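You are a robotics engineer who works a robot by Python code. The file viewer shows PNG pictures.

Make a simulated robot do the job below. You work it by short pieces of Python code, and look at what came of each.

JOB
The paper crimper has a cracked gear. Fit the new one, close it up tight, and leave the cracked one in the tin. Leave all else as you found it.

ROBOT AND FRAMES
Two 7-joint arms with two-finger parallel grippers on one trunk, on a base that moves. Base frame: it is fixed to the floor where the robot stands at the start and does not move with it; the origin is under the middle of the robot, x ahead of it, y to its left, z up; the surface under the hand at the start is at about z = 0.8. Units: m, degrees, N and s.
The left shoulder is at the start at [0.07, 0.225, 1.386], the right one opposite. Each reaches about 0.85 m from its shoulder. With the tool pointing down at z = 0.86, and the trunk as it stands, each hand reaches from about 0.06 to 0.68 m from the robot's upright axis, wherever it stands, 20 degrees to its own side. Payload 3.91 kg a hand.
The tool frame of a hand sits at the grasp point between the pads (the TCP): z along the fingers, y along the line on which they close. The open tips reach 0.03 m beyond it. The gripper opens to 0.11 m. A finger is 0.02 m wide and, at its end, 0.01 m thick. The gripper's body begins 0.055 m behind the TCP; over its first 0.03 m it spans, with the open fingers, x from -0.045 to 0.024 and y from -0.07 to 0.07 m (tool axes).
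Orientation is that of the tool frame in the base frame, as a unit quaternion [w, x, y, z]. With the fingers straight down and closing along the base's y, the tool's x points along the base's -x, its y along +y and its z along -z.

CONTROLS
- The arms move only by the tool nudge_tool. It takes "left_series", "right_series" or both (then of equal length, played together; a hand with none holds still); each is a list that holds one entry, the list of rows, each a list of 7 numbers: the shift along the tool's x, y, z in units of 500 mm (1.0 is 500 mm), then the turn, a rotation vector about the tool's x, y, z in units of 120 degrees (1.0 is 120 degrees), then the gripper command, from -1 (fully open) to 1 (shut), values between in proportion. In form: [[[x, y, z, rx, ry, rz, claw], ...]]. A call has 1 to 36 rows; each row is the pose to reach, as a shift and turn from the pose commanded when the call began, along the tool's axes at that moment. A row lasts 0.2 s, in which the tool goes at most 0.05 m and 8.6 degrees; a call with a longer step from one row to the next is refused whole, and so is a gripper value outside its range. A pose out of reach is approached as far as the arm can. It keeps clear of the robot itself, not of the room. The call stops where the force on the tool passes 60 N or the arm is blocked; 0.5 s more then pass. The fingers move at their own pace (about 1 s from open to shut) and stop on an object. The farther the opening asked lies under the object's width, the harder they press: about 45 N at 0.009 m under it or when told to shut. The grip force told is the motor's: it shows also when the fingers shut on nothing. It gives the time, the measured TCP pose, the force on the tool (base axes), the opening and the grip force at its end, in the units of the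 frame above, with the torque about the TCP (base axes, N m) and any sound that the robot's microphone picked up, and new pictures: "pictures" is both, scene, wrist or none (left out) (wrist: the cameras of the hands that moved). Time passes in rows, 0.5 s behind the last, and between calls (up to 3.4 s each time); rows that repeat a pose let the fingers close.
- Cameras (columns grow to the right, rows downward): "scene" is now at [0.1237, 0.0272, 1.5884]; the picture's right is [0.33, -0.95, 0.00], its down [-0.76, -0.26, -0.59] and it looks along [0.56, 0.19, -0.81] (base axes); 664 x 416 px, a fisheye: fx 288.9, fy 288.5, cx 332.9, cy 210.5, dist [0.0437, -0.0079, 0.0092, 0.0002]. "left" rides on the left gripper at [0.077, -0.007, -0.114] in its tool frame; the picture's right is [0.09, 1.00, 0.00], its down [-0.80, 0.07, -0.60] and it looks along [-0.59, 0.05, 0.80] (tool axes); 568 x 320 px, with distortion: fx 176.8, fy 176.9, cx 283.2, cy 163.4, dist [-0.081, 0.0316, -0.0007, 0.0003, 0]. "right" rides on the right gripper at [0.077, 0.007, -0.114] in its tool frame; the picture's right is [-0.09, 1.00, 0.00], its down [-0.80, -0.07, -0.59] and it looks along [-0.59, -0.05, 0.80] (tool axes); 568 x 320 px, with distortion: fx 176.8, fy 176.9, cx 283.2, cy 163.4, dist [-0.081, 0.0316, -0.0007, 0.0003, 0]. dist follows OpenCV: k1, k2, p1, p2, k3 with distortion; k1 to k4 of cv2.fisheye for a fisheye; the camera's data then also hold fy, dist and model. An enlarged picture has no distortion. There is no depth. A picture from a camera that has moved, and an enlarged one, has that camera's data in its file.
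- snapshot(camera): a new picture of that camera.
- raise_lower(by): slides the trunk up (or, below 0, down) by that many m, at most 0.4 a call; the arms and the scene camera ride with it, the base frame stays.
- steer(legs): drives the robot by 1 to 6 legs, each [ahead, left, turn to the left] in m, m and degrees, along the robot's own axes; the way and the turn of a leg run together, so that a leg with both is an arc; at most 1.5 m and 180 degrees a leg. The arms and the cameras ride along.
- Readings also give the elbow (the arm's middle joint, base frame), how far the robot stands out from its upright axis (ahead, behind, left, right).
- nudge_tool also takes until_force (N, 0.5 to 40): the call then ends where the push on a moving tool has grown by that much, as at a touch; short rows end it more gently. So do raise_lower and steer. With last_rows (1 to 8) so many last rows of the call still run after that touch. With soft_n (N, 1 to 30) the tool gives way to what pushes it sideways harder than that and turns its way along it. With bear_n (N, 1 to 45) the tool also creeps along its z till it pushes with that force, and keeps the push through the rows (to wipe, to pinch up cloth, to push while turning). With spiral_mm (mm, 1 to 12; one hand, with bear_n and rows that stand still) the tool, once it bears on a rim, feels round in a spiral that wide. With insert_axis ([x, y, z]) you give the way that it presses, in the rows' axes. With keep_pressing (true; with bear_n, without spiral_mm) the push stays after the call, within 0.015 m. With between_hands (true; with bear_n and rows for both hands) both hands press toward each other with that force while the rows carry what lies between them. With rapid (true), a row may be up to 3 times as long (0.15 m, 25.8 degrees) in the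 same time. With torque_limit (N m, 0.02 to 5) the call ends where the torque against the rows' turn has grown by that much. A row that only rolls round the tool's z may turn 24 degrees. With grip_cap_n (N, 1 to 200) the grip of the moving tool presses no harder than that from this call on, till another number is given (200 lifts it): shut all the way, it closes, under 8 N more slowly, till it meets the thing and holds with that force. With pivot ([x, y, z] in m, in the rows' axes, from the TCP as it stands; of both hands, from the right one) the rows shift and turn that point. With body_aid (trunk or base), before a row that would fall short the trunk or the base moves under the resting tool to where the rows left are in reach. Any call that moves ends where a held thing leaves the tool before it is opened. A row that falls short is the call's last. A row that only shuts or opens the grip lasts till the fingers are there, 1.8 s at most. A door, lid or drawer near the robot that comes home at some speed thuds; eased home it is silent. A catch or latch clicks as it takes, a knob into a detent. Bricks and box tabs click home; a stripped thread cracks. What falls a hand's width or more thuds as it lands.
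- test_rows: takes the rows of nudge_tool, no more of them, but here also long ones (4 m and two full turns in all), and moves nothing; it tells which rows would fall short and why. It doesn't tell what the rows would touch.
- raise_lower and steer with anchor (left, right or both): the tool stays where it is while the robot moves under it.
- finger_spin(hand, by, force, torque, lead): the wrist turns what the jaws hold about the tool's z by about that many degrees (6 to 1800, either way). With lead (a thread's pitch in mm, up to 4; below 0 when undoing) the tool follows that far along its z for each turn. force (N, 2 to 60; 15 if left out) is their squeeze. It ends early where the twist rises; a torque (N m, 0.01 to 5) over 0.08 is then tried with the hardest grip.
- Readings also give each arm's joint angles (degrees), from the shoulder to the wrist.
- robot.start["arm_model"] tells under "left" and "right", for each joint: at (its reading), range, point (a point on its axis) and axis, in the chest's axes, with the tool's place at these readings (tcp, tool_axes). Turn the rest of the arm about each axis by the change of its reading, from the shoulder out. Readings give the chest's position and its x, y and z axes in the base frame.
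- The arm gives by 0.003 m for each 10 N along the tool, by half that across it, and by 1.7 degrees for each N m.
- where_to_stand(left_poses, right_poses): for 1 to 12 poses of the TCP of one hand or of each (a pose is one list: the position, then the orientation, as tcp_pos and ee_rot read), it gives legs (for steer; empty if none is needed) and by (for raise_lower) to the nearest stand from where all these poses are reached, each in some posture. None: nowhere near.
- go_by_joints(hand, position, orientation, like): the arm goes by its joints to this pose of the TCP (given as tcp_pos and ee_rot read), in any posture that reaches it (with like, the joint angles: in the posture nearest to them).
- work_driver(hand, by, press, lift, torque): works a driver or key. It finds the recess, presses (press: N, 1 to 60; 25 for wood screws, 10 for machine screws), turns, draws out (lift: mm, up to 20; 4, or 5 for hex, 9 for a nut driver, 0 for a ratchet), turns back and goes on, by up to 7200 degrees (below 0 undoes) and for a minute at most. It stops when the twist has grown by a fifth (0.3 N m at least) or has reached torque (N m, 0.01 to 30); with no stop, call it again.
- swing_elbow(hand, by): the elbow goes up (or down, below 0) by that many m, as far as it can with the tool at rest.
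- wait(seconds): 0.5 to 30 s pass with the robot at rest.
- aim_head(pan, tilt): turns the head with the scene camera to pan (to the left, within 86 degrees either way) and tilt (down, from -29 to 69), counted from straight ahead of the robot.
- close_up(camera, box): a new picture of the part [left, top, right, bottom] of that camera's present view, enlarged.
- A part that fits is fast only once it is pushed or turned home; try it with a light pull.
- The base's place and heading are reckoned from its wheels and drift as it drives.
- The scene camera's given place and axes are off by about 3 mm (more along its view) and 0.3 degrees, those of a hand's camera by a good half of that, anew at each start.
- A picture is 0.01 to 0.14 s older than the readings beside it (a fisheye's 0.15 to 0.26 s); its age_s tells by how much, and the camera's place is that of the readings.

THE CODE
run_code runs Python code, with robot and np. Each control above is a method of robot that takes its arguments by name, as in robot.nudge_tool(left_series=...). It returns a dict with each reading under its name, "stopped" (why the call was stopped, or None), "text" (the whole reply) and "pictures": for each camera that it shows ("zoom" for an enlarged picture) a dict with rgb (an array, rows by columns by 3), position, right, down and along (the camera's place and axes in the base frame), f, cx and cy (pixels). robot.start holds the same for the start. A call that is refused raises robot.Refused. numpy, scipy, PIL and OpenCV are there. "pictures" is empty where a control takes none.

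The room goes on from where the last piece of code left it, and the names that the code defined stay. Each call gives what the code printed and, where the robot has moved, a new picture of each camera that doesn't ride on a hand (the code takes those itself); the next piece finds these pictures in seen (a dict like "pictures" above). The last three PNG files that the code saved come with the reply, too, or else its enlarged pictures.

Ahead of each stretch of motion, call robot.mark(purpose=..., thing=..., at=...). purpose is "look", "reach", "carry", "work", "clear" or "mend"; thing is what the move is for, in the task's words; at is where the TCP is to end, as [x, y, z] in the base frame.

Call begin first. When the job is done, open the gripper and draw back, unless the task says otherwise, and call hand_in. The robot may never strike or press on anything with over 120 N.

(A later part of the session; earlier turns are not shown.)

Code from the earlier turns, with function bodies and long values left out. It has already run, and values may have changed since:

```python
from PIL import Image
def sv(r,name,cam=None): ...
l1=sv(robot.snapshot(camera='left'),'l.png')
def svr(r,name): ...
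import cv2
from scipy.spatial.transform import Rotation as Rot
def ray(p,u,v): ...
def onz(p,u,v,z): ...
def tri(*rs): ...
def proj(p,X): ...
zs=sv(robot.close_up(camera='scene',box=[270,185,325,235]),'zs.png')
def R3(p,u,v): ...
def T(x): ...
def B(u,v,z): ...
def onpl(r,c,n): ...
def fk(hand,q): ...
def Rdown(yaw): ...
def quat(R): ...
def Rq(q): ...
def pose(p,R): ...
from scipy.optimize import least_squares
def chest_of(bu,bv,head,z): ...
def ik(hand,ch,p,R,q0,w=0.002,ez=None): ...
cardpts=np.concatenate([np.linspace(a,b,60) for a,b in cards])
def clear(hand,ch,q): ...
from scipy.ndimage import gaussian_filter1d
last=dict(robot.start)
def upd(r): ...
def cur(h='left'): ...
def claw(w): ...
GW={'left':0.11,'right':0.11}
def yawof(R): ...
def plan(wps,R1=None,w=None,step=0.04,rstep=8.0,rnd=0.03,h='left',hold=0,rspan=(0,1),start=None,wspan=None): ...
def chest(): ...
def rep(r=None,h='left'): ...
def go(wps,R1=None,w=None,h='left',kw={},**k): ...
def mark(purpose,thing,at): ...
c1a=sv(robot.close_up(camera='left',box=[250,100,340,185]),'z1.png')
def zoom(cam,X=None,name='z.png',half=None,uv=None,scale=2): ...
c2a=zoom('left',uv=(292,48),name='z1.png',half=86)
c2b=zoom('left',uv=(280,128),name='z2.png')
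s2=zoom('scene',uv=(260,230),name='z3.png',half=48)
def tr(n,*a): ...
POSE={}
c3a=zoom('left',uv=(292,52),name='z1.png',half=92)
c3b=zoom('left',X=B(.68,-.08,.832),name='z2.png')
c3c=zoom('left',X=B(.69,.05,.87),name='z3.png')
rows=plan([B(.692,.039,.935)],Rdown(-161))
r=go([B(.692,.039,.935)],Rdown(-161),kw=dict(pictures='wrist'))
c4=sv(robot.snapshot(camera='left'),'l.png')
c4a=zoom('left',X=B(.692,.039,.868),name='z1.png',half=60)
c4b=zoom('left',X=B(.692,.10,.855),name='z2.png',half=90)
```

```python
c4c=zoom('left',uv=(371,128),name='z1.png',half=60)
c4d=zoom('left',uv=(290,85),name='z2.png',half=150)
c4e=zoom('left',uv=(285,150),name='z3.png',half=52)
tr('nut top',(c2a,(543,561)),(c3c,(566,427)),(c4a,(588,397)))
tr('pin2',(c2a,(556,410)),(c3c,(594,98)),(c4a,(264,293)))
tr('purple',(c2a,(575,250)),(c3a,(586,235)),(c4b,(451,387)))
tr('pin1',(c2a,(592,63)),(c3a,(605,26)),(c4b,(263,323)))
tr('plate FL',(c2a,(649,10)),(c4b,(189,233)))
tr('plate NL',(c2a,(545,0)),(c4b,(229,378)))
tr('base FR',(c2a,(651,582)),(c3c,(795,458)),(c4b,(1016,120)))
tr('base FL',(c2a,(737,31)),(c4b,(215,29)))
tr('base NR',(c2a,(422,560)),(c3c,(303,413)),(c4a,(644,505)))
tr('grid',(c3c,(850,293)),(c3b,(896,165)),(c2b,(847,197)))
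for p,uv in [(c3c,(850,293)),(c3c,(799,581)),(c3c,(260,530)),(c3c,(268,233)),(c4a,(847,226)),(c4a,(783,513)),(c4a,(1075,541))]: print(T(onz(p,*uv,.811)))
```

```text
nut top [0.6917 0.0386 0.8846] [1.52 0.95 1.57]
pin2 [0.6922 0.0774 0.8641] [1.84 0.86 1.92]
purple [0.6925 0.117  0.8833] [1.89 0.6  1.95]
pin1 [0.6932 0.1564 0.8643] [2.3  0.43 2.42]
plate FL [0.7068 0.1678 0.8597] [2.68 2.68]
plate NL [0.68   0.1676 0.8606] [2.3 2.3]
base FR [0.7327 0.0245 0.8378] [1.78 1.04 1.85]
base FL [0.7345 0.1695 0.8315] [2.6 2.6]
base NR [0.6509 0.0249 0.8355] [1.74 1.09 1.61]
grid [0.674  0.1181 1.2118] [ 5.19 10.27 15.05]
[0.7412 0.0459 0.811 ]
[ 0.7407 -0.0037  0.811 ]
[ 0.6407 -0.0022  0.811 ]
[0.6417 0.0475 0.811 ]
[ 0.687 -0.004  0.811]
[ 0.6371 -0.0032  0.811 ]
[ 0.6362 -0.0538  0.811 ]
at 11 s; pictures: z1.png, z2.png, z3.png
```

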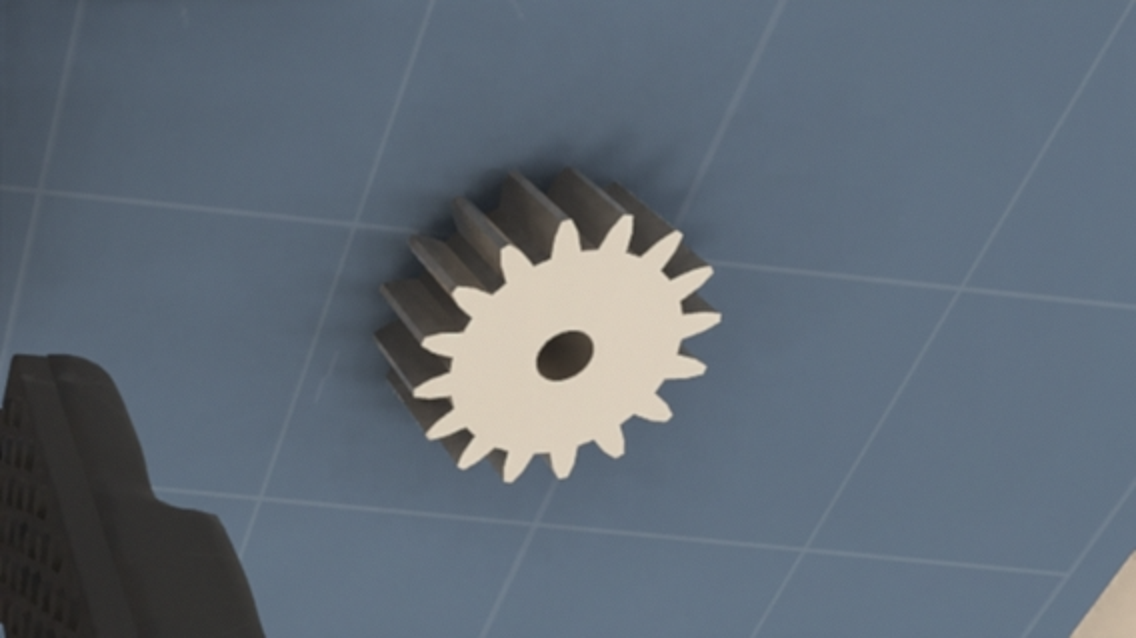

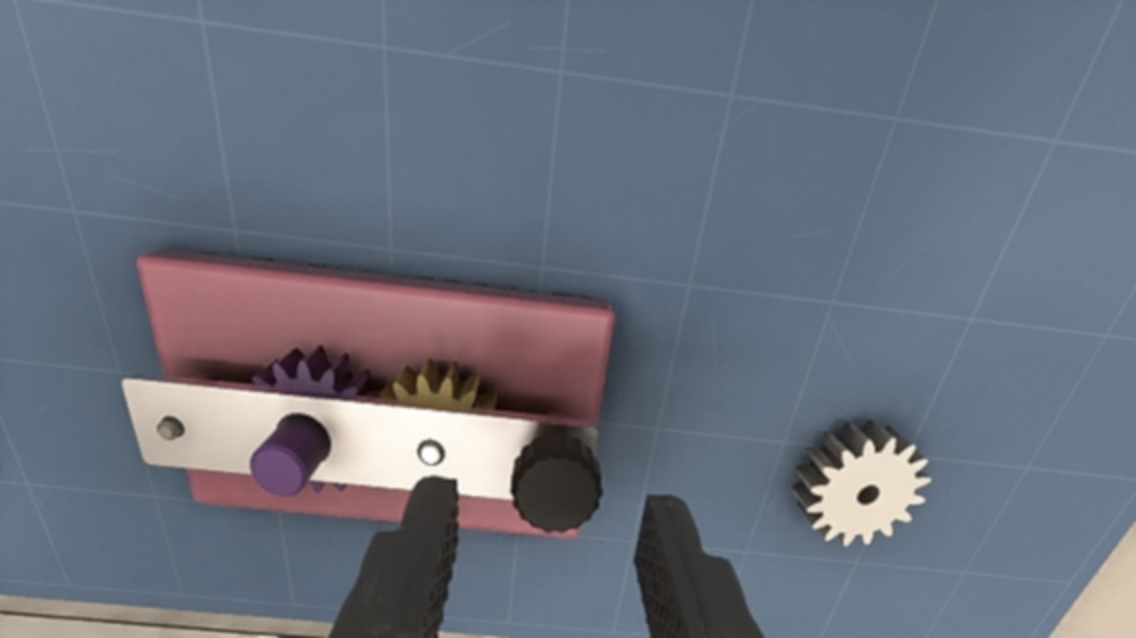

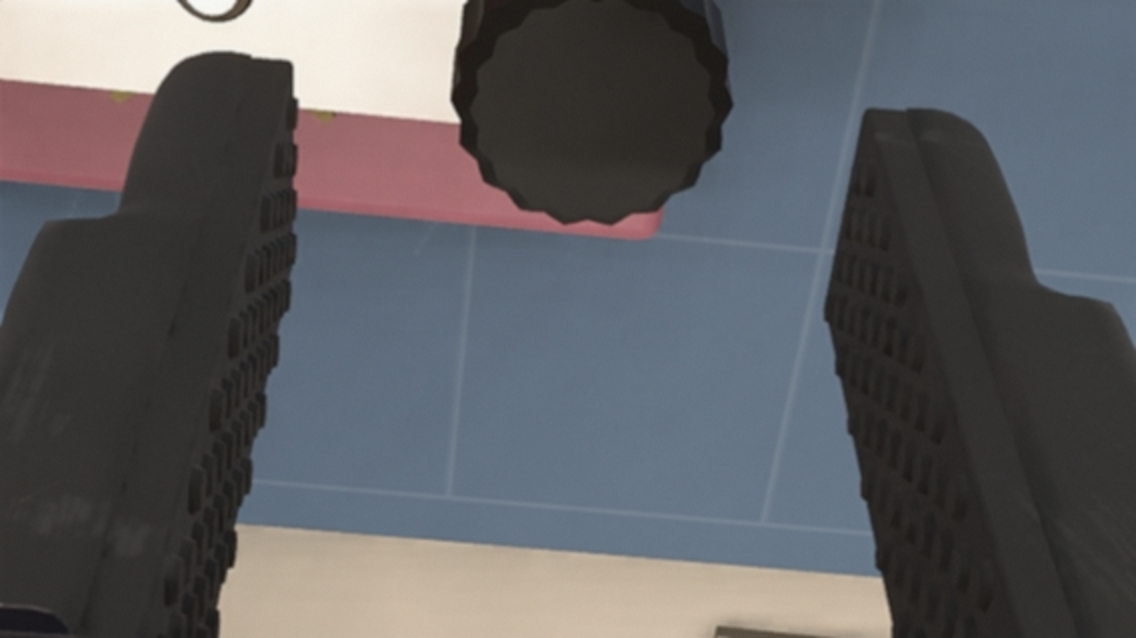

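```python
from scipy.ndimage import map_coordinates, gaussian_filter
def H(R,p): M=np.eye(4);M[:3,:3]=R;M[:3,3]=p;return M
def ortho(R): u,_,v=np.linalg.svd(R);return u@v
def camH(p): return H(ortho(np.array([p['right'],p['down'],p['along']]).T),p['position'])
def E(x): return H(Rot.from_rotvec(x[3:6]).as_matrix(),x[:3])
def L(M): return np.r_[M[:3,3],Rot.from_matrix(M[:3,:3]).as_rotvec()]
inv=np.linalg.inv
Y=H(Rot.from_euler('z',18.1,degrees=True).as_matrix(),B(.689,-.0035,.811))  # mat -> base
Y0=Y.copy()
def pj(p,C,X):
    c=(np.atleast_2d(X)-C[:3,3])@C[:3,:3]
    return np.c_[p['cx']+p['f']*c[:,0]/c[:,2],p['cy']+p['f']*c[:,1]/c[:,2]],c[:,2]
GP=[];GD=[]
for i in range(-2,5):
    for t in np.arange(-.195,.395,.005):
        if min(abs(t%.05),abs(.05-t%.05))>.003: GP.append([i*.05,t,0]);GD.append([0,1,0])
for j in range(-4,9):
    for t in np.arange(-.095,.195,.005):
        if min(abs(t%.05),abs(.05-t%.05))>.003: GP.append([t,j*.05,0]);GD.append([1,0,0])
GP=np.array(GP);GD=np.array(GD,float);GN=GD[:,[1,0,2]]
def gridfit(pics,C=None,verbose=True):
    if C is None: C=inv(Y)@camH(pics[0])@globals().get('DX',np.eye(4))
    ims=[p['rgb'].astype(np.float32) for p in pics]
    for rng in (.006,.003,.002):
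        obs=[]
        s=np.arange(-rng,rng+1e-9,.0001);al=np.linspace(-.002,.002,9)
        for p,im in zip(pics,ims):
            uv,d=pj(p,C,GP);h,w=im.shape[:2]
            idx=np.where((d>0.05)&(uv[:,0]>5)&(uv[:,0]<w-5)&(uv[:,1]>5)&(uv[:,1]<h-5))[0]
            o=[]
            for k in idx:
                X=GP[k]+s[:,None,None]*GN[k]+al[None,:,None]*GD[k]
                q,_=pj(p,C,X.reshape(-1,3))
                if q.min()<1 or q[:,0].max()>w-2 or q[:,1].max()>h-2: continue
                q=q.reshape(len(s),9,2).astype(np.float32)
                v=cv2.remap(im,q[...,0],q[...,1],cv2.INTER_LINEAR)
                if ((v[...,2]-v[...,0])/(v[...,2]+1)).min()<.1: continue
                g=v.mean((1,2));dg=gaussian_filter1d(g,3,mode='nearest')-gaussian_filter1d(g,9,mode='nearest')
                m=dg.argmax()
                if m<5 or m>len(s)-6 or dg[m]<1.2: continue
                off=s[m]+.0001*.5*(dg[m-1]-dg[m+1])/(dg[m-1]-2*dg[m]+dg[m+1])
                u=pj(p,C,GP[k]+off*GN[k])[0][0]
                obs.append([(u[0]-p['cx'])/p['f'],(u[1]-p['cy'])/p['f'],1,k])
        obs=np.array(obs);k=obs[:,3].astype(int)
        def f(x):
            Cx=C@E(x);d=obs[:,:3]@Cx[:3,:3].T;o=Cx[:3,3]
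            X=o-d*(o[2]/d[:,2:3]);return ((X-GP[k])*GN[k]).sum(1)*1000
        so=least_squares(f,np.zeros(6),loss='cauchy',f_scale=.5 if rng>.005 else .1,x_scale=.001)
        C=C@E(so.x)
    if verbose: print('grid n',len(obs),'med res mm %.3f'%np.median(abs(so.fun)),'cam',C[:3,3])
    return C
CAM={};PICS={'c2':[c2a,c2b],'c3':[c3a,c3b,c3c],'c4':[c4a,c4b,c4c,c4d,c4e]}
for k in PICS: CAM[k]=gridfit(PICS[k])
for p in PICS['c4'][:4]: gridfit([p],CAM['c4'])
for k in PICS:
    P=H(POSE[k][1],POSE[k][0]);Xn=inv(P)@camH(PICS[k][0]);print(L(Xn))
    Yk=camH(PICS[k][0])@inv(CAM[k]);print('  Y',T(Yk[:3,3]),Rot.from_matrix(Yk[:3,:3]).as_euler('xyz',degrees=True))
```

```text
grid n 474 med res mm 0.045 cam [-0.0165  0.1193  0.4345]
grid n 515 med res mm 0.038 cam [-0.016   0.1193  0.3749]
grid n 803 med res mm 0.077 cam [0.0828 0.0531 0.2381]
grid n 44 med res mm 0.011 cam [0.0831 0.0524 0.2381]
grid n 141 med res mm 0.017 cam [0.083  0.0533 0.2381]
grid n 110 med res mm 0.013 cam [0.083  0.0531 0.2379]
grid n 462 med res mm 0.042 cam [0.0829 0.053  0.238 ]
[ 0.0797 -0.0054 -0.116  -0.5161 -0.4715  1.4278]
  Y [ 0.6926 -0.0024  0.8113] [ 0.0345 -0.2    18.1514]
[ 0.0776 -0.0063 -0.1135 -0.5149 -0.4704  1.4276]
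  Y [ 0.6906 -0.0031  0.8106] [-0.058  -0.2001 18.1988]
[ 0.0781 -0.0094 -0.1143 -0.5157 -0.4722  1.4283]
  Y [ 0.6873 -0.0038  0.8114] [-0.2143 -0.0341 18.1743]
at 11 s; pictures: none, as the robot has not moved
```

```python
s=robot.snapshot(camera='left');print(s['text'])
def sh(p,d): q=dict(p);q['cx']=p['cx']+2*d;q['cy']=p['cy']+2*d;return q
for d in (-1,-.5,0,.5): print(d,end=' ');gridfit([sh(p,d) for p in PICS['c4']],CAM['c4'])
P=H(Rq(robot.start['left_ee_rot']),robot.start['left_tcp_pos']);print(L(inv(P)@camH(l1)))
print(r['left_tcp_pos'],r['pictures']['left']['position'],c4['position'],c4e['position'])
P=H(Rq(r['left_ee_rot']),r['left_tcp_pos']);Xn=inv(P)@camH(r['pictures']['left']);print(L(Xn),Xn)
```

```text
taken
-1 grid n 803 med res mm 0.074 cam [0.0833 0.0537 0.2377]
-0.5 grid n 801 med res mm 0.029 cam [0.0829 0.0532 0.2379]
0 grid n 803 med res mm 0.078 cam [0.0828 0.0531 0.2381]
0.5 grid n 807 med res mm 0.133 cam [0.0828 0.053  0.2382]
[ 0.0775 -0.0073 -0.1144 -0.5174 -0.4716  1.4269]
[0.6424, 0.2624, 0.9349] [0.7128 0.2972 1.0493] [0.7128 0.2972 1.0493] [0.7128 0.2972 1.0493]
[ 0.0781 -0.0094 -0.1143 -0.5157 -0.4722  1.4283] [[ 0.0877 -0.7998 -0.5938  0.0781]
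 [ 0.9961  0.0704  0.0524 -0.0094]
 [-0.0001 -0.5961  0.8029 -0.1143]
 [ 0.      0.      0.      1.    ]]
at 11 s; pictures: none, as the robot has not moved
```

```python
for p in [c2a,c2b,c3a,c3b,c3c,c4a,c4b,c4c,c4d,c4e,s2]: p['cx']-=1;p['cy']-=1
_zoom=zoom
def zoom(*a,**k):
    q=_zoom(*a,**k);q['cx']-=1;q['cy']-=1;return q
for k in PICS: CAM[k]=gridfit(PICS[k],CAM[k])
X0=E(np.array([.077,-.007,-.114,-.516,-.4714,1.4277]))
def rayC(p,C,u,v):
    d=C[:3,:3]@np.array([(u-p['cx'])/p['f'],(v-p['cy'])/p['f'],1]);return C[:3,3],d/np.linalg.norm(d)
def atz(p,C,u,v,z):
    o,d=rayC(p,C,u,v);return o+d*(z-o[2])/d[2]
def handeye(fing=False):
    def un(x):
        X=H(X0[:3,:3]@Rot.from_rotvec(x[3:6]).as_matrix(),X0[:3,3]+x[:3]);Yy=Y0@E(np.r_[x[6:9],x[10:12],x[9]]);return X,Yy
    def f(x):
        X,Yy=un(x);r=[x[:3]/.002,x[3:6]/.003,x[10:12]/.001]
        for k in CAM:
            Pt=Yy@CAM[k]@inv(X)
            for P in (H(POSE[k][1],POSE[k][0]),camH(PICS[k][0])@inv(X0)):
                e=L(inv(P)@Pt);r+= [e[:3]/.0009,e[3:]/.002]
        if fing:
            a=atz(c4e,X,292,62,.03);b=atz(c4e,X,865,108,.03);r.append([(a[1]+b[1])/2/.0001])
        return np.concatenate(r)
    s=least_squares(f,np.zeros(12),x_scale=.001);print('dX',s.x[:3]*1000,np.degrees(s.x[3:6]),'dY',s.x[6:9]*1000,np.degrees(s.x[9:]),'rms',np.sqrt(np.mean(s.fun**2)))
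    return un(s.x)
for fg in (False,True):
    X,Y=handeye(fg)
    for uv in [(292,62),(865,108),(824,320),(297,262)]: print(uv,atz(c4e,X,*uv,.03)*1000)
def trM(n,*a):
    x,e=tri(*[rayC(p,CAM[k],*uv) for k,p,uv in a]);print(n,(x*1000).round(2),np.round(np.array(e)*1000,2));return x
NUT=trM('nut top',('c2',c2a,(543,561)),('c3',c3c,(566,427)),('c4',c4a,(588,397)))
PIN2=trM('pin2',('c2',c2a,(556,410)),('c3',c3c,(594,98)),('c4',c4a,(264,293)))
PUR=trM('purple',('c2',c2a,(575,250)),('c3',c3a,(586,235)),('c4',c4b,(451,387)))
PIN1=trM('pin1',('c2',c2a,(592,63)),('c3',c3a,(605,26)),('c4',c4b,(263,323)))
trM('plate FL',('c2',c2a,(649,10)),('c4',c4b,(189,233)))
trM('plate NL',('c2',c2a,(545,0)),('c4',c4b,(229,378)))
trM('hole2',('c3',c3c,(594,95)),('c4',c4a,(266,286)))
trM('base FR',('c3',c3c,(795,458)),('c4',c4b,(1016,120)))
trM('ytooth',('c3',c3c,(744,73)),('c4',c4a,(240,90)))
trM('ytooth2',('c3',c3c,(735,139)),('c4',c4a,(311,97)))
NG=trM('new gear',('c2',c2b,(556.5,339.5)),('c3',c3b,(573.5,326.5)),('c4',c4c,(564.5,355)))
for k in CAM: print(k,'tcp in mat',(CAM[k]@inv(X))[:3,3]*1000,(CAM[k]@inv(X))[:3,2],yawof((CAM[k]@inv(X))[:3,:3]))
def enh(p,name,box=None,g=0.5,sc=2):
    a=p['rgb'] if box is None else p['rgb'][box[1]:box[3],box[0]:box[2]]
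    a=(255*(a/255.)**g).astype(np.uint8);Image.fromarray(a).resize((a.shape[1]*sc,a.shape[0]*sc),Image.BICUBIC).save(name)
enh(c4a,'z1.png',(420,150,780,520),sc=3)
enh(s2,'z2.png',(400,460,780,780),sc=3)
a=np.clip(c4e['rgb'].astype(float)*3.2-30,0,255).astype(np.uint8);Image.fromarray(a).save('z3.png')
```

```text
grid n 474 med res mm 0.027 cam [-0.0165  0.1198  0.4343]
grid n 516 med res mm 0.027 cam [-0.016   0.1196  0.3747]
grid n 801 med res mm 0.029 cam [0.0829 0.0532 0.2379]
dX [ 1.191  -1.6326 -0.0083] [ 0.0144 -0.191  -0.1231] dY [-1.1399  0.7399 -0.1063] [ 0.0604 -0.0065 -0.0083] rms 0.7335095272236118
(292, 62) [ 10.4366 -23.9457  30.    ]
(865, 108) [10.5876 23.1177 30.    ]
(824, 320) [-10.0588  23.3399  30.    ]
(297, 262) [ -8.3248 -23.3448  30.    ]
dX [ 1.2016 -1.2462 -0.3091] [ 0.0109 -0.1936 -0.117 ] dY [-0.8967  0.5993  0.2028] [ 0.0537 -0.0105 -0.0061] rms 0.7335281364012222
(292, 62) [ 10.2973 -23.5947  30.    ]
(865, 108) [10.4425 23.5686 30.    ]
(824, 320) [-10.2485  23.7892  30.    ]
(297, 262) [ -8.5045 -22.9947  30.    ]
nut top [ 0.3  40.52 66.92] [0.16 0.03 0.14]
pin2 [ 0.35 80.39 47.06] [0.05 0.05 0.  ]
purple [  0.37 120.66  68.15] [0.17 0.13 0.15]
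pin1 [  0.5  160.54  49.54] [0.15 0.14 0.05]
plate FL [ 13.96 172.69  44.41] [0.27 0.27]
plate NL [-13.3  172.11  45.3 ] [0.01 0.01]
hole2 [ 0.36 80.48 44.85] [0.02 0.02]
base FR [42.62 26.07 16.64] [0.09 0.09]
ytooth [22.02 84.53 38.42] [0.01 0.01]
ytooth2 [22.1  76.03 38.46] [0.01 0.01]
new gear [ -9.54 -79.6   19.92] [0.06 0.04 0.02]
c2 tcp in mat [ -7.7581  41.6393 319.9698] [ 0.0014  0.0001 -1.    ] -89.73288729102906
c3 tcp in mat [ -7.3277  41.5264 260.3566] [ 0.0005  0.0005 -1.    ] -89.75534195420411
c4 tcp in mat [  5.0181  43.4333 123.4727] [ 0.0013 -0.0016 -1.    ] -178.98424286721448
at 11 s; pictures: z1.png, z2.png, z3.png
```

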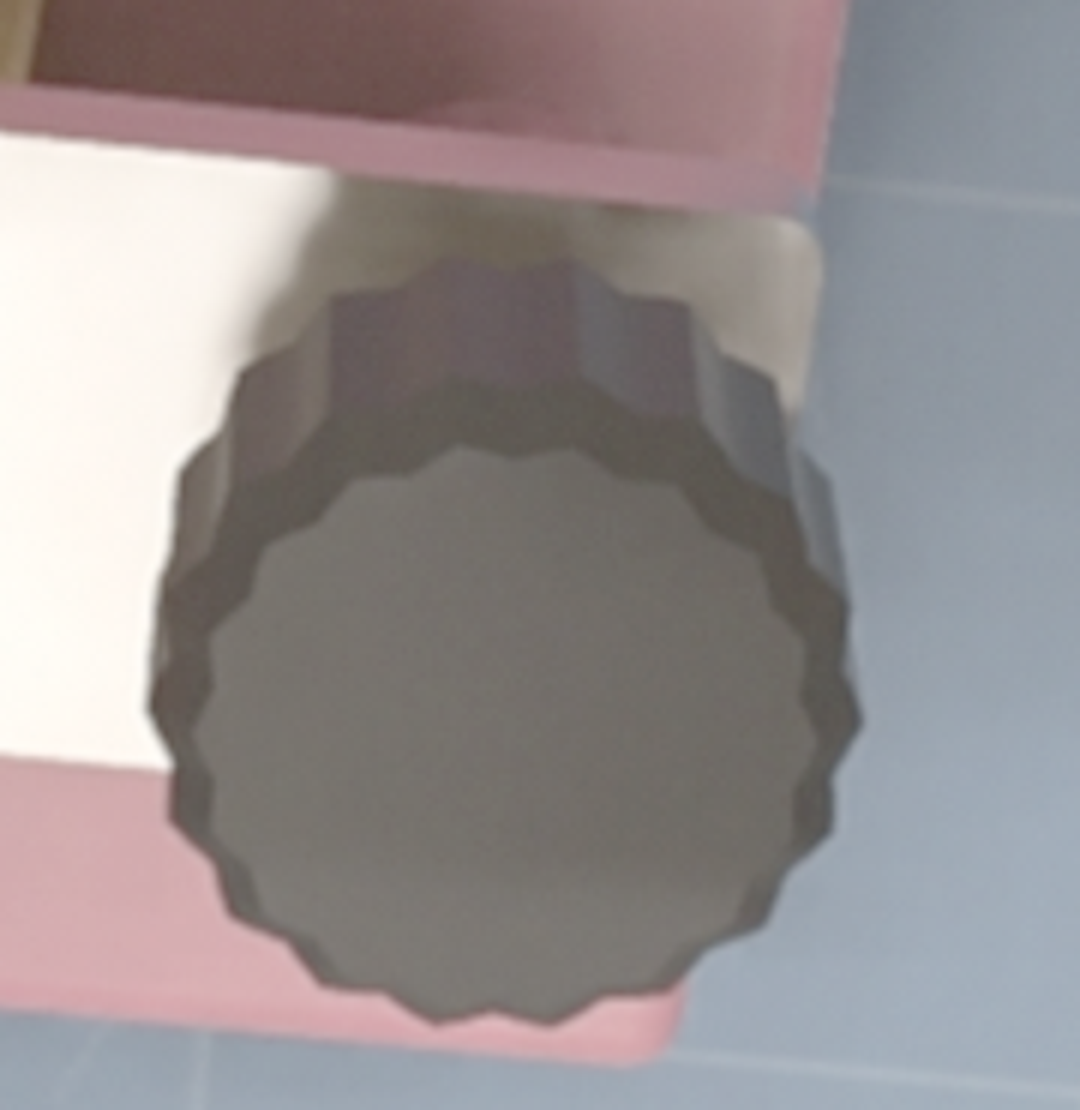

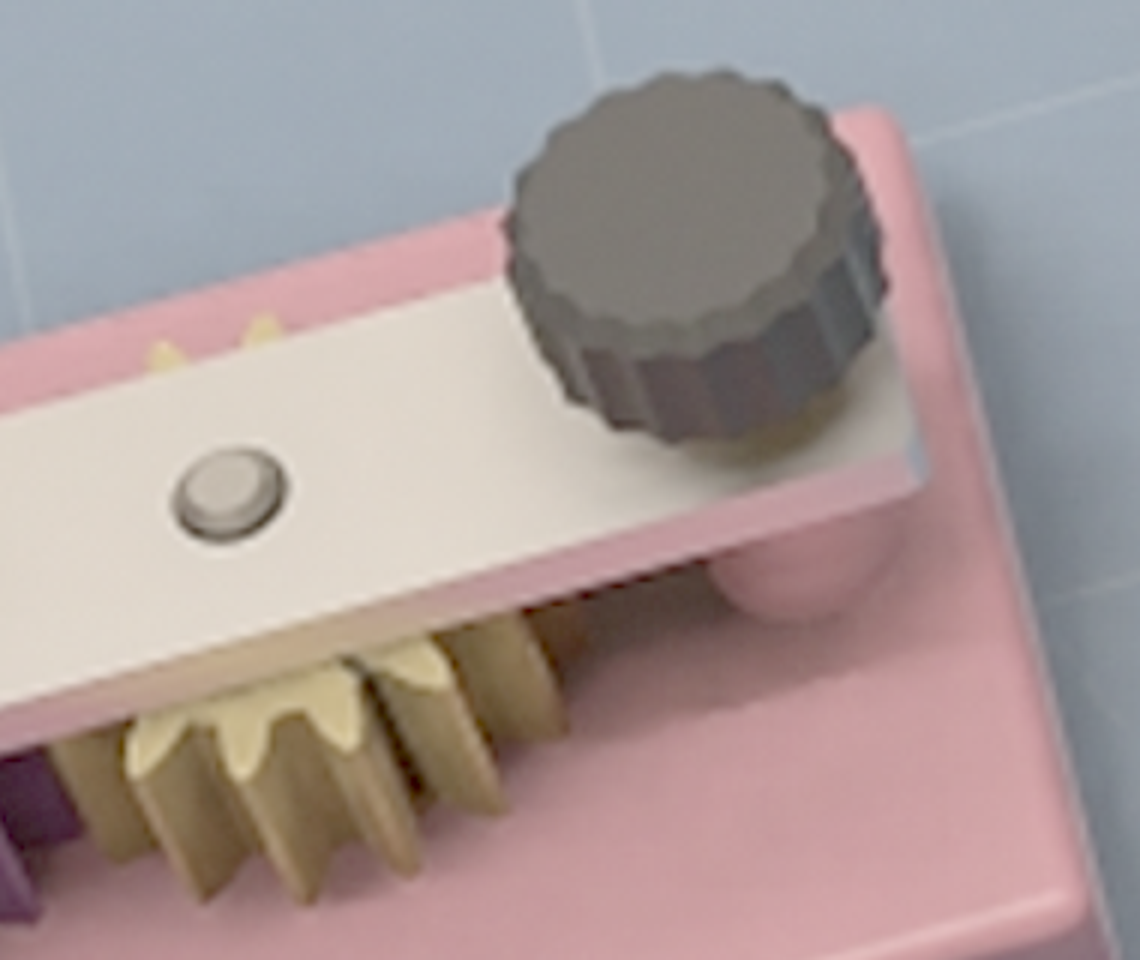

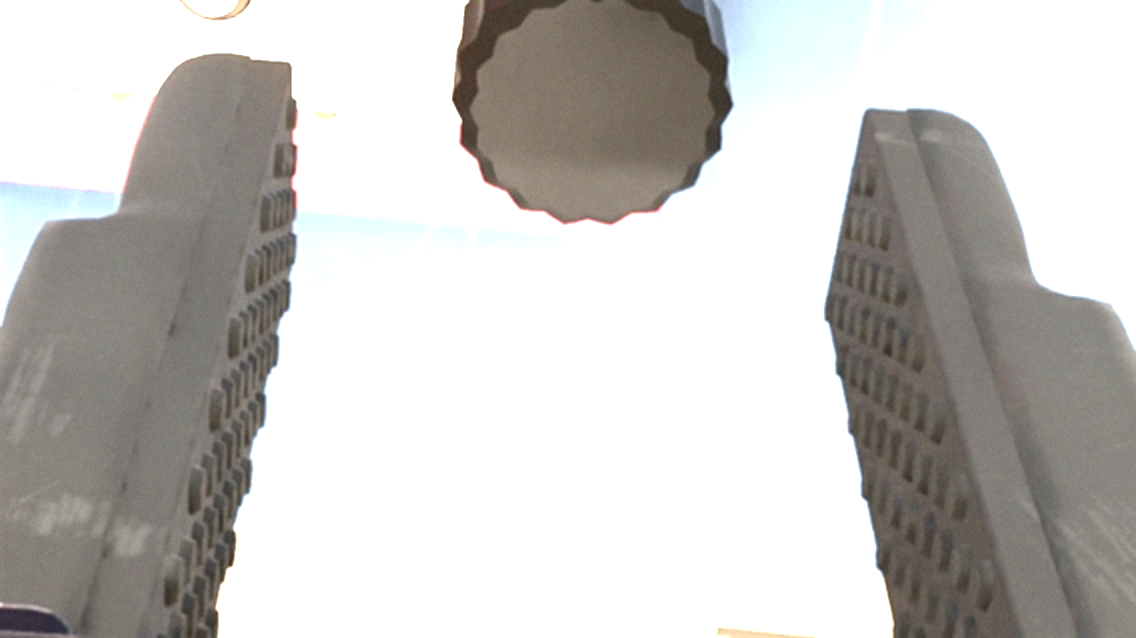

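```python
DX=inv(X0)@X
TM=CAM['c4']@inv(X)   # tool in mat frame (believed actual)
def MB(p): return Y[:3,:3]@(np.array(p,float)/1000)+Y[:3,3]
def repM():
    p,R=cur();M=inv(Y)@H(R,p)
    print('   read in mat',(M[:3,3]*1000).round(1),'yaw %.2f'%yawof(M[:3,:3]))
def goM(wps,yaw=None,w=None,R1=None,kw={},test=False,**k):
    global TM
    if R1 is None: R1=TM[:3,:3] if yaw is None else Rdown(yaw)
    W=[np.array(x,float)/1000 for x in wps]
    rows=plan(W,R1,w,start=(TM[:3,3],TM[:3,:3]),**k)
    if test: print(len(rows),robot.test_rows(left_series=[rows])['text']);return rows
    r=upd(robot.nudge_tool(left_series=[rows],**kw))
    if w is not None: GW['left']=w
    TM=H(R1,W[-1]);rep(r);repM();return r
def look(k,upd_=True):
    global TM
    POSE[k]=cur()
    PICS[k]=[zoom('left',uv=(290,88),name='wide.png',half=155),zoom('left',uv=(130,80),name=None,half=110),zoom('left',uv=(440,90),name=None,half=110)]
    CAM[k]=gridfit(PICS[k])
    M=CAM[k]@inv(X)
    print(k,'seen tcp',(M[:3,3]*1000).round(2),'yaw %.2f'%yawof(M[:3,:3]),'z',M[:3,2],' believed',(TM[:3,3]*1000).round(2),'%.2f'%yawof(TM[:3,:3]))
    if upd_: TM=M
    return M
def zM(k,p,name='z1.png',half=50):
    c=inv(CAM[k])@np.r_[np.array(p)/1000,1]
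    uv=cv2.projectPoints(c[:3].reshape(1,1,3),np.zeros(3),np.zeros(3),np.array([[176.8,0,283.2],[0,176.9,163.4],[0,0,1]]),l1['dist'])[0][0,0]
    return zoom('left',uv=uv,name=name,half=half)
mark('reach','thumb nut of the paper crimper',MB([.35,40.5,81.5]))
r=goM([[.35,40.5,105],[.35,40.5,81.5]],yaw=-179,w=0.038,step=0.015,rnd=.01)
look('c5');c5a=zM('c5',[0,40,60],half=60)
```

```text
t 11.6 stopped None | uvz [0.6901 0.0362 0.8941] yaw -160.77 zaxis [-0.003  -0.0056 -1.    ] w 0.0377 gf 0.1
   F [0.2 0.9 0.4] M [ 0.01   0.028 -0.01 ] q [88.5, 52.8, -122.9, 73.3, -56.6, 8.4, -27.1] clr 0.171 chest [0.04   0.041  1.3264]
   > left joints allow a turn about the tool's z of: [150.0, -210.0]
   read in mat [ 1.4 39.1 82.9] yaw -178.93
grid n 636 med res mm 0.020 cam [0.0782 0.0491 0.1956]
c5 seen tcp [-0.02 39.32 81.43] yaw -179.00 z [-0.0013 -0.0017 -1.    ]  believed [ 0.35 40.5  81.5 ] -179.00
at 12 s; pictures: scene, wide.png, z1.png
```

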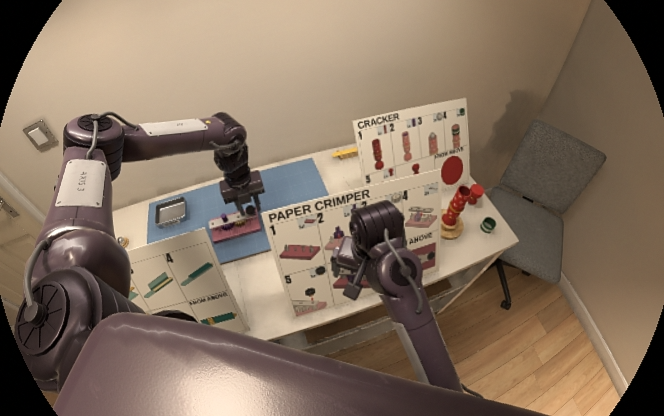

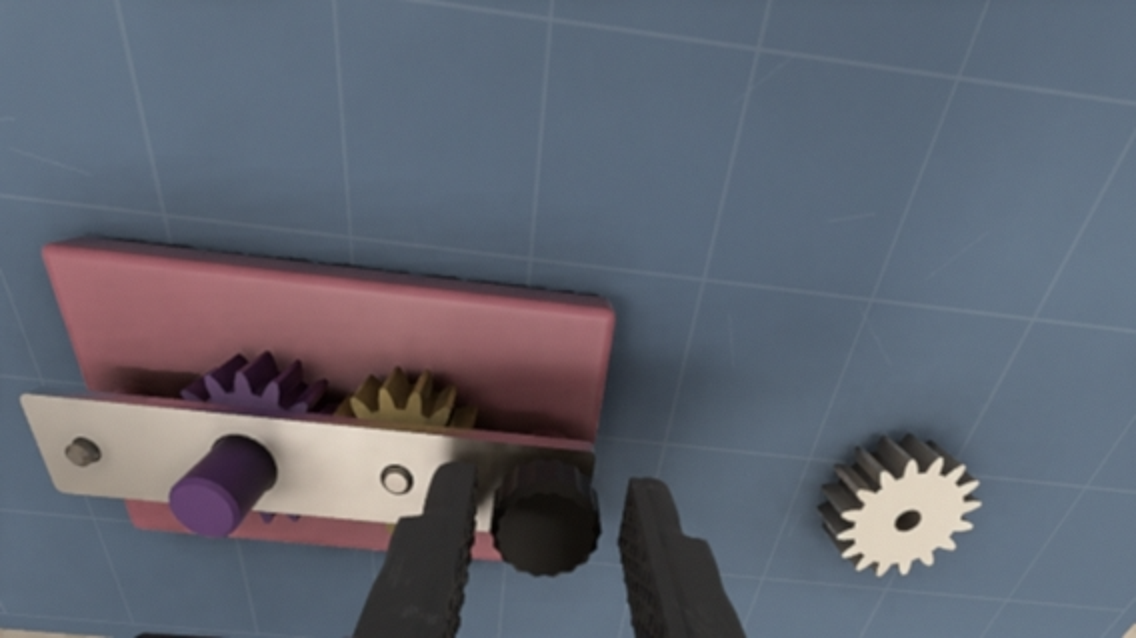

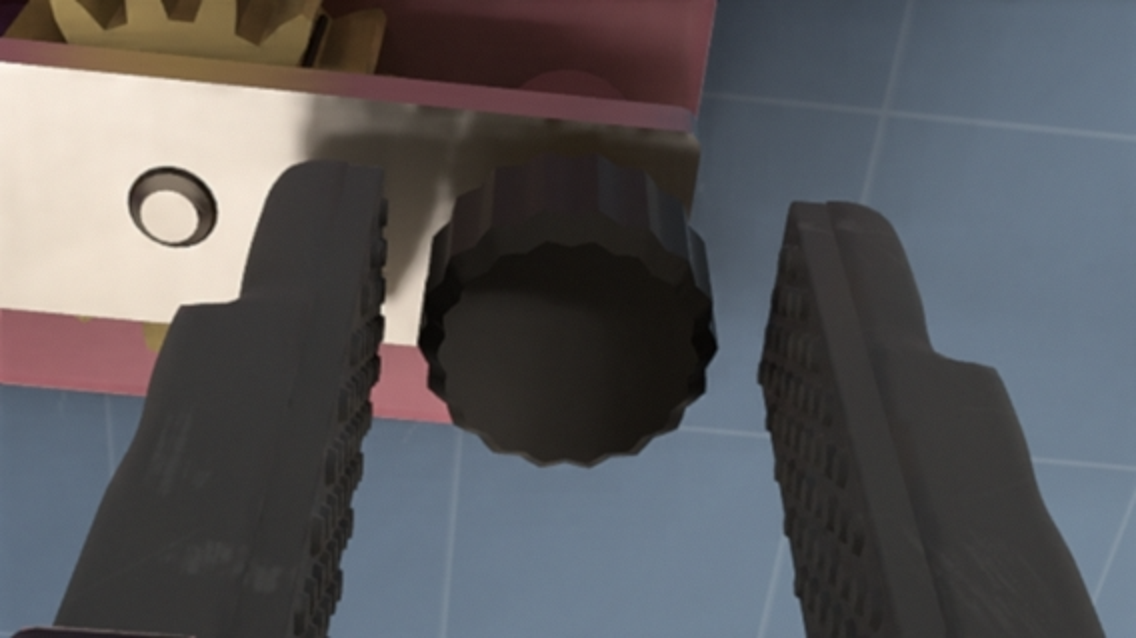

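```python
mark('work','thumb nut of the paper crimper',MB([.35,40.5,81.5]))
r=goM([[.35,40.5,81.5]],yaw=-179,w=0.0,hold=4,kw=dict(grip_cap_n=40))
rows=[[0,0,0,0,0,-a/120,1] for a in (2,5,9,14,20)]
r=upd(robot.nudge_tool(left_series=[rows],bear_n=8,torque_limit=0.6));rep(r);repM()
look('c6');c6a=zM('c6',[0,40,60],half=60)
print(atz(PICS['c6'][0],CAM['c6'],0,0,0), [pj(PICS['c6'][0],CAM['c6'],x)[0] for x in (PIN1,PUR,PIN2,NUT)])
```

```text
t 12.8 stopped None | uvz [0.6894 0.0364 0.892 ] yaw -160.66 zaxis [-0.0033  0.0046 -1.    ] w 0.0263 gf 40.1
   F [ 0.7 -1.7  0.2] M [ 0.024 -0.082  0.   ] q [88.5, 52.7, -123.0, 73.2, -56.9, 8.2, -27.1] clr 0.173 chest [0.0427 0.0396 1.327 ]
   > left_mean force: [0.37, -0.53, -0.11]
   > right_mean force: [-0.02, 0.11, -0.13]
   > left joints allow a turn about the tool's z of: [150.0, -210.0]
   read in mat [ 0.7 39.3 80.8] yaw -178.81
t 14.3 stopped None | uvz [0.6894 0.0367 0.892 ] yaw -140.99 zaxis [-0.002  0.004 -1.   ] w 0.0263 gf 40.2
   F [ 0.7 -1.   7. ] M [ 0.035  0.041 -0.06 ] q [85.5, 53.3, -118.0, 71.9, -59.1, 6.7, -9.4] clr 0.171 chest [0.0386 0.0406 1.3264]
   > left joints allow a turn about the tool's z of: [170.0, -190.0]
   read in mat [ 0.7 39.5 80.8] yaw -159.15
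grid n 601 med res mm 0.017 cam [0.071  0.0753 0.1957]
c6 seen tcp [ 0.62 40.41 81.35] yaw -159.24 z [-0.0017  0.0051 -1.    ]  believed [ 0.35 40.5  81.5 ] -179.00
[0.0384 0.2012 0.    ] [array([[ 53.6777, 287.7809]]), array([[205.7931, 397.1972]]), array([[407.8495, 438.1585]]), array([[548.8247, 538.6447]])]
at 14 s; pictures: scene, wide.png, z1.png
```

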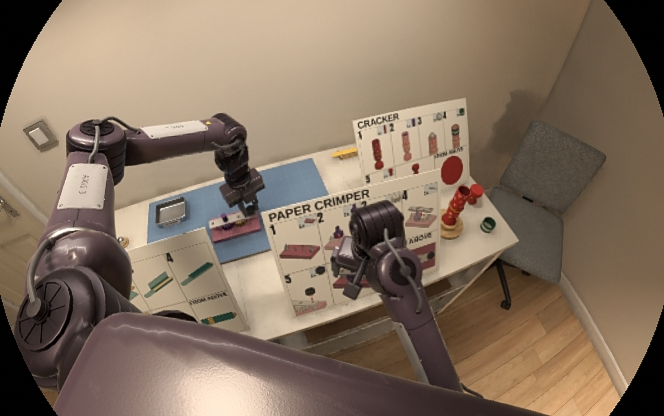

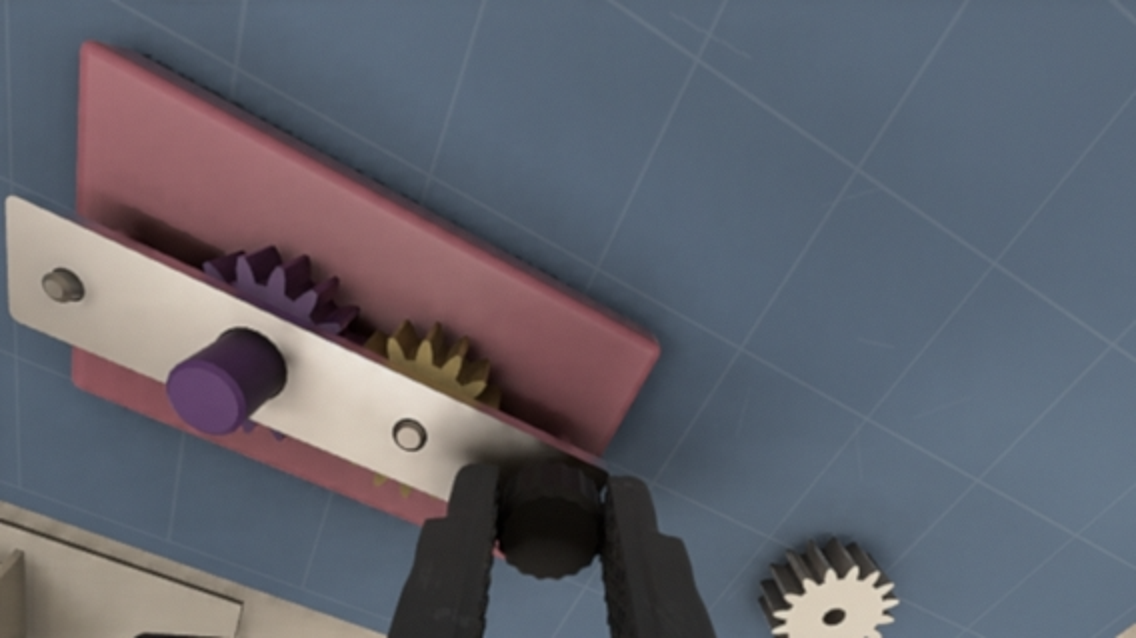

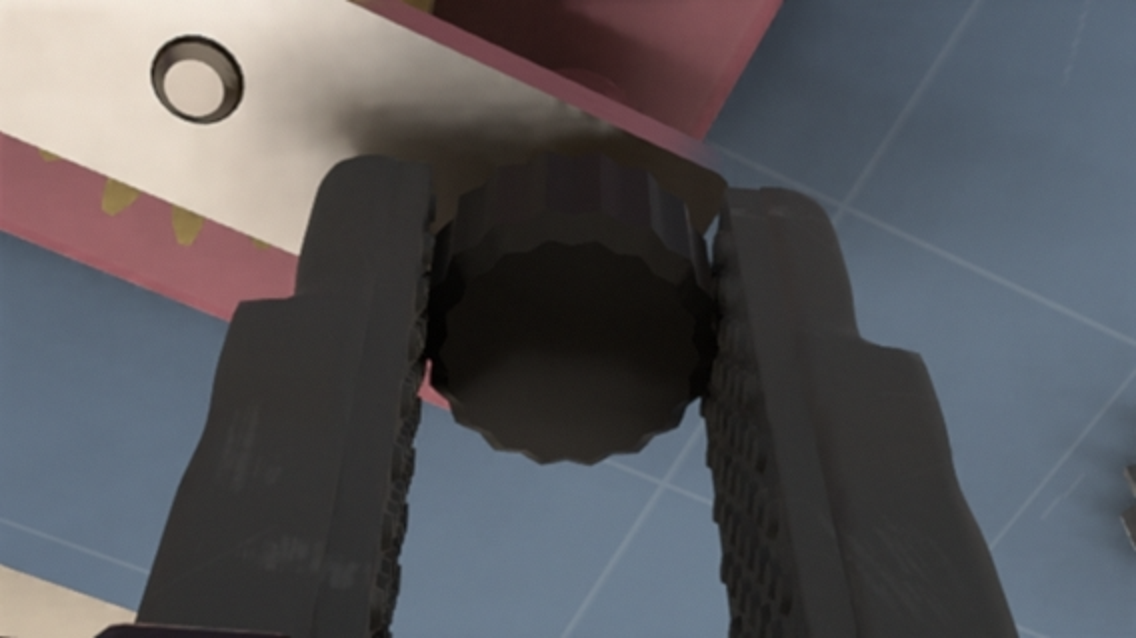

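```python
r=upd(robot.finger_spin(hand='left',by=-360,force=20,lead=-1.0));rep(r);repM()
GW['left']=last['left_grip_width']
look('c7');c7a=zM('c7',[0,40,60],half=60)
print([pj(PICS['c7'][0],CAM['c7'],x)[0] for x in (PIN1,PUR,PIN2,NUT)],[pj(c7a,CAM['c7'],NUT+[0,0,d])[0] for d in (0,.001,.002,.003)])
```

```text
t 32.1 stopped None | uvz [0.6887 0.0364 0.8953] yaw -140.85 zaxis [ 0.0039  0.01   -0.9999] w 0.0421 gf 0.0
   F [-0.   0.5 -0.5] M [ 0.044 -0.026  0.01 ] q [68.4, 55.8, -88.5, 69.7, -70.6, -6.3, -17.6] clr 0.168 chest [0.0412 0.0414 1.3269]
   > left_mean force: [1.32, -0.55, -1.82]
   > right_mean force: [0.15, 0.1, 0.03]
   > fingers rolled: -360.0
   > strokes: 4
   read in mat [-0.  39.3 84.1] yaw -159.00
grid n 611 med res mm 0.017 cam [0.0689 0.0744 0.1992]
c7 seen tcp [-0.48 40.18 84.09] yaw -158.99 z [ 0.0054  0.0129 -0.9999]  believed [ 0.62 40.41 81.35] -159.24
[array([[ 64.6704, 278.4565]]), array([[213.2474, 386.0147]]), array([[411.4908, 430.2132]]), array([[550.2107, 529.6169]])] [array([[561.8968, 350.4709]]), array([[561.8733, 355.915 ]]), array([[561.8495, 361.4178]]), array([[561.8254, 366.9801]])]
at 32 s; pictures: scene, wide.png, z1.png
```

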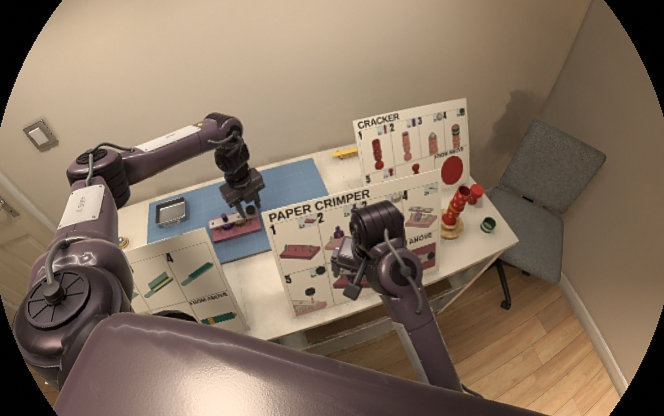

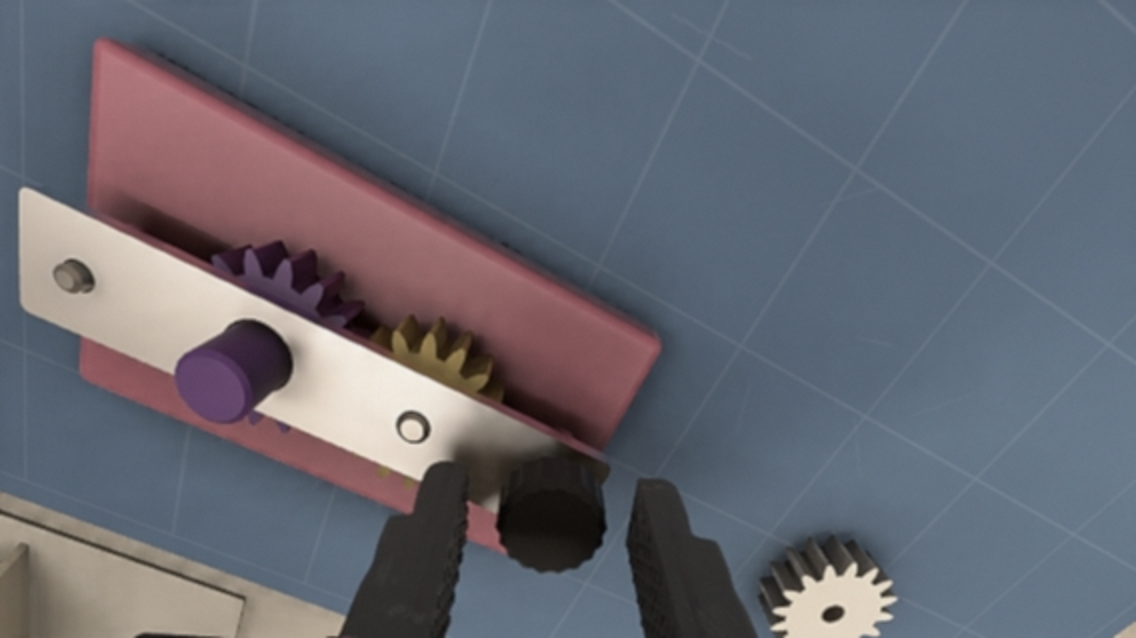

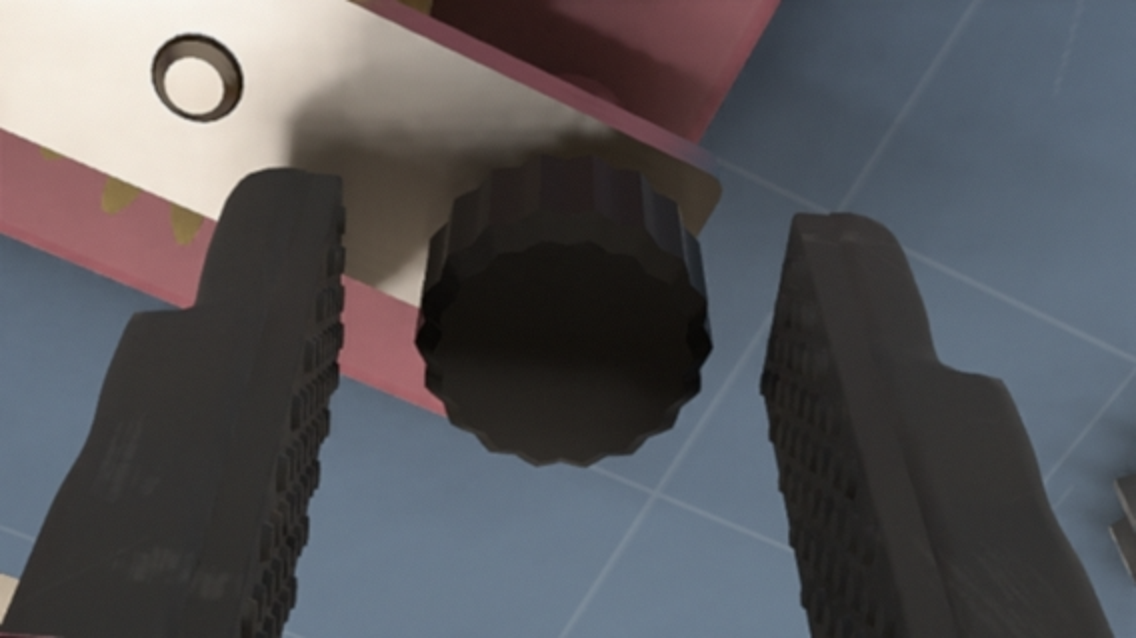

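```python
def nutz(k,p,uvs,c=(0.35,40.5)):
    def f(x): return [np.linalg.norm(atz(p,CAM[k],*uv,x[0]/1000)[:2]*1000-c)-x[1] for uv in uvs]
    s=least_squares(f,[67,12]);print(k,s.x,s.fun.round(2));return s.x
nutz('c5',c5a,[(551,242),(595,244),(545,466),(589,467)])
nutz('c7',c7a,[(541,242),(584,242),(536,465),(581,467)])
def arm():
    cl,W=clear('left',chest(),last['left_joint angles'])
    S=np.concatenate([np.linspace(W[i],W[i+1],30) for i in range(2)])
    print('elbow',T(np.array(last['left_elbow'])),'arm-card',np.min(np.linalg.norm(S[:,None]-cardpts[None],axis=2)).round(3))
arm()
q=np.array(last['left_joint angles']);p,R=cur()
for ez in (1.22,1.2,1.18,1.16,1.14,1.12):
    q,e=ik('left',chest(),p,R,q,ez=ez);cl,W=clear('left',chest(),q);print(q.round(0),round(e,2),round(cl,3),W[1])
```

```text
c5 [67.3909 12.0631] [ 0.   -0.   -0.07  0.07]
c7 [68.6237 12.0514] [ 0.   -0.   -0.05  0.05]
elbow [0.5169 0.2476 1.2616] arm-card 0.168
[ 54.  53. -63.  65. -78. -18. -25.] 0.0 0.143 [0.5048 0.2449 1.2203]
[ 48.  51. -51.  64. -82. -25. -28.] 0.0 0.127 [0.4965 0.2431 1.2001]
[ 46.  50. -46.  63. -83. -27. -29.] 0.01 0.121 [0.4935 0.2417 1.1933]
[ 46.  50. -46.  63. -83. -27. -29.] 0.03 0.121 [0.4935 0.2417 1.1932]
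[ 45.  50. -46.  63. -83. -27. -29.] 0.05 0.121 [0.4934 0.2418 1.1932]
[ 45.  50. -46.  63. -83. -27. -29.] 0.07 0.121 [0.4934 0.2418 1.1931]
at 32 s; pictures: none, as the robot has not moved
```

```python
mark('work','thumb nut of the paper crimper',MB([.35,40.5,88]))
r=upd(robot.finger_spin(hand='left',by=-1800,force=20,lead=-1.25));rep(r);repM();arm()
look('c8');c8a=zM('c8',[0,40,62],half=60)
s8=zoom('scene',X=MB([0,60,60]),name='z2.png',scale=1)
```

```text
t 79.2 stopped it has come off its thread and is still held | uvz [0.6896 0.0361 0.9038] yaw 39.62 zaxis [ 0.0038  0.0121 -0.9999] w 0.0273 gf 17.1
   F [-0.1  0.3 -1.3] M [ 0.009 -0.003 -0.01 ] q [46.9, 51.3, -48.4, 65.8, -83.9, -26.0, 153.6] clr 0.129 chest [0.0409 0.0414 1.327 ]
   > fingers rolled: -1080.0
   > strokes: 7
   > stopped: it has come off its thread and is still held
   read in mat [ 1.  39.  92.6] yaw 21.47
elbow [0.4928 0.2471 1.1982] arm-card 0.129
grid n 688 med res mm 0.020 cam [-0.0693  0.0024  0.2063]
c8 seen tcp [ 0.92 39.89 92.67] yaw 21.42 z [ 0.0039  0.0114 -0.9999]  believed [-0.48 40.18 84.09] -158.99
at 79 s; pictures: scene, wide.png, z1.png, z2.png
```

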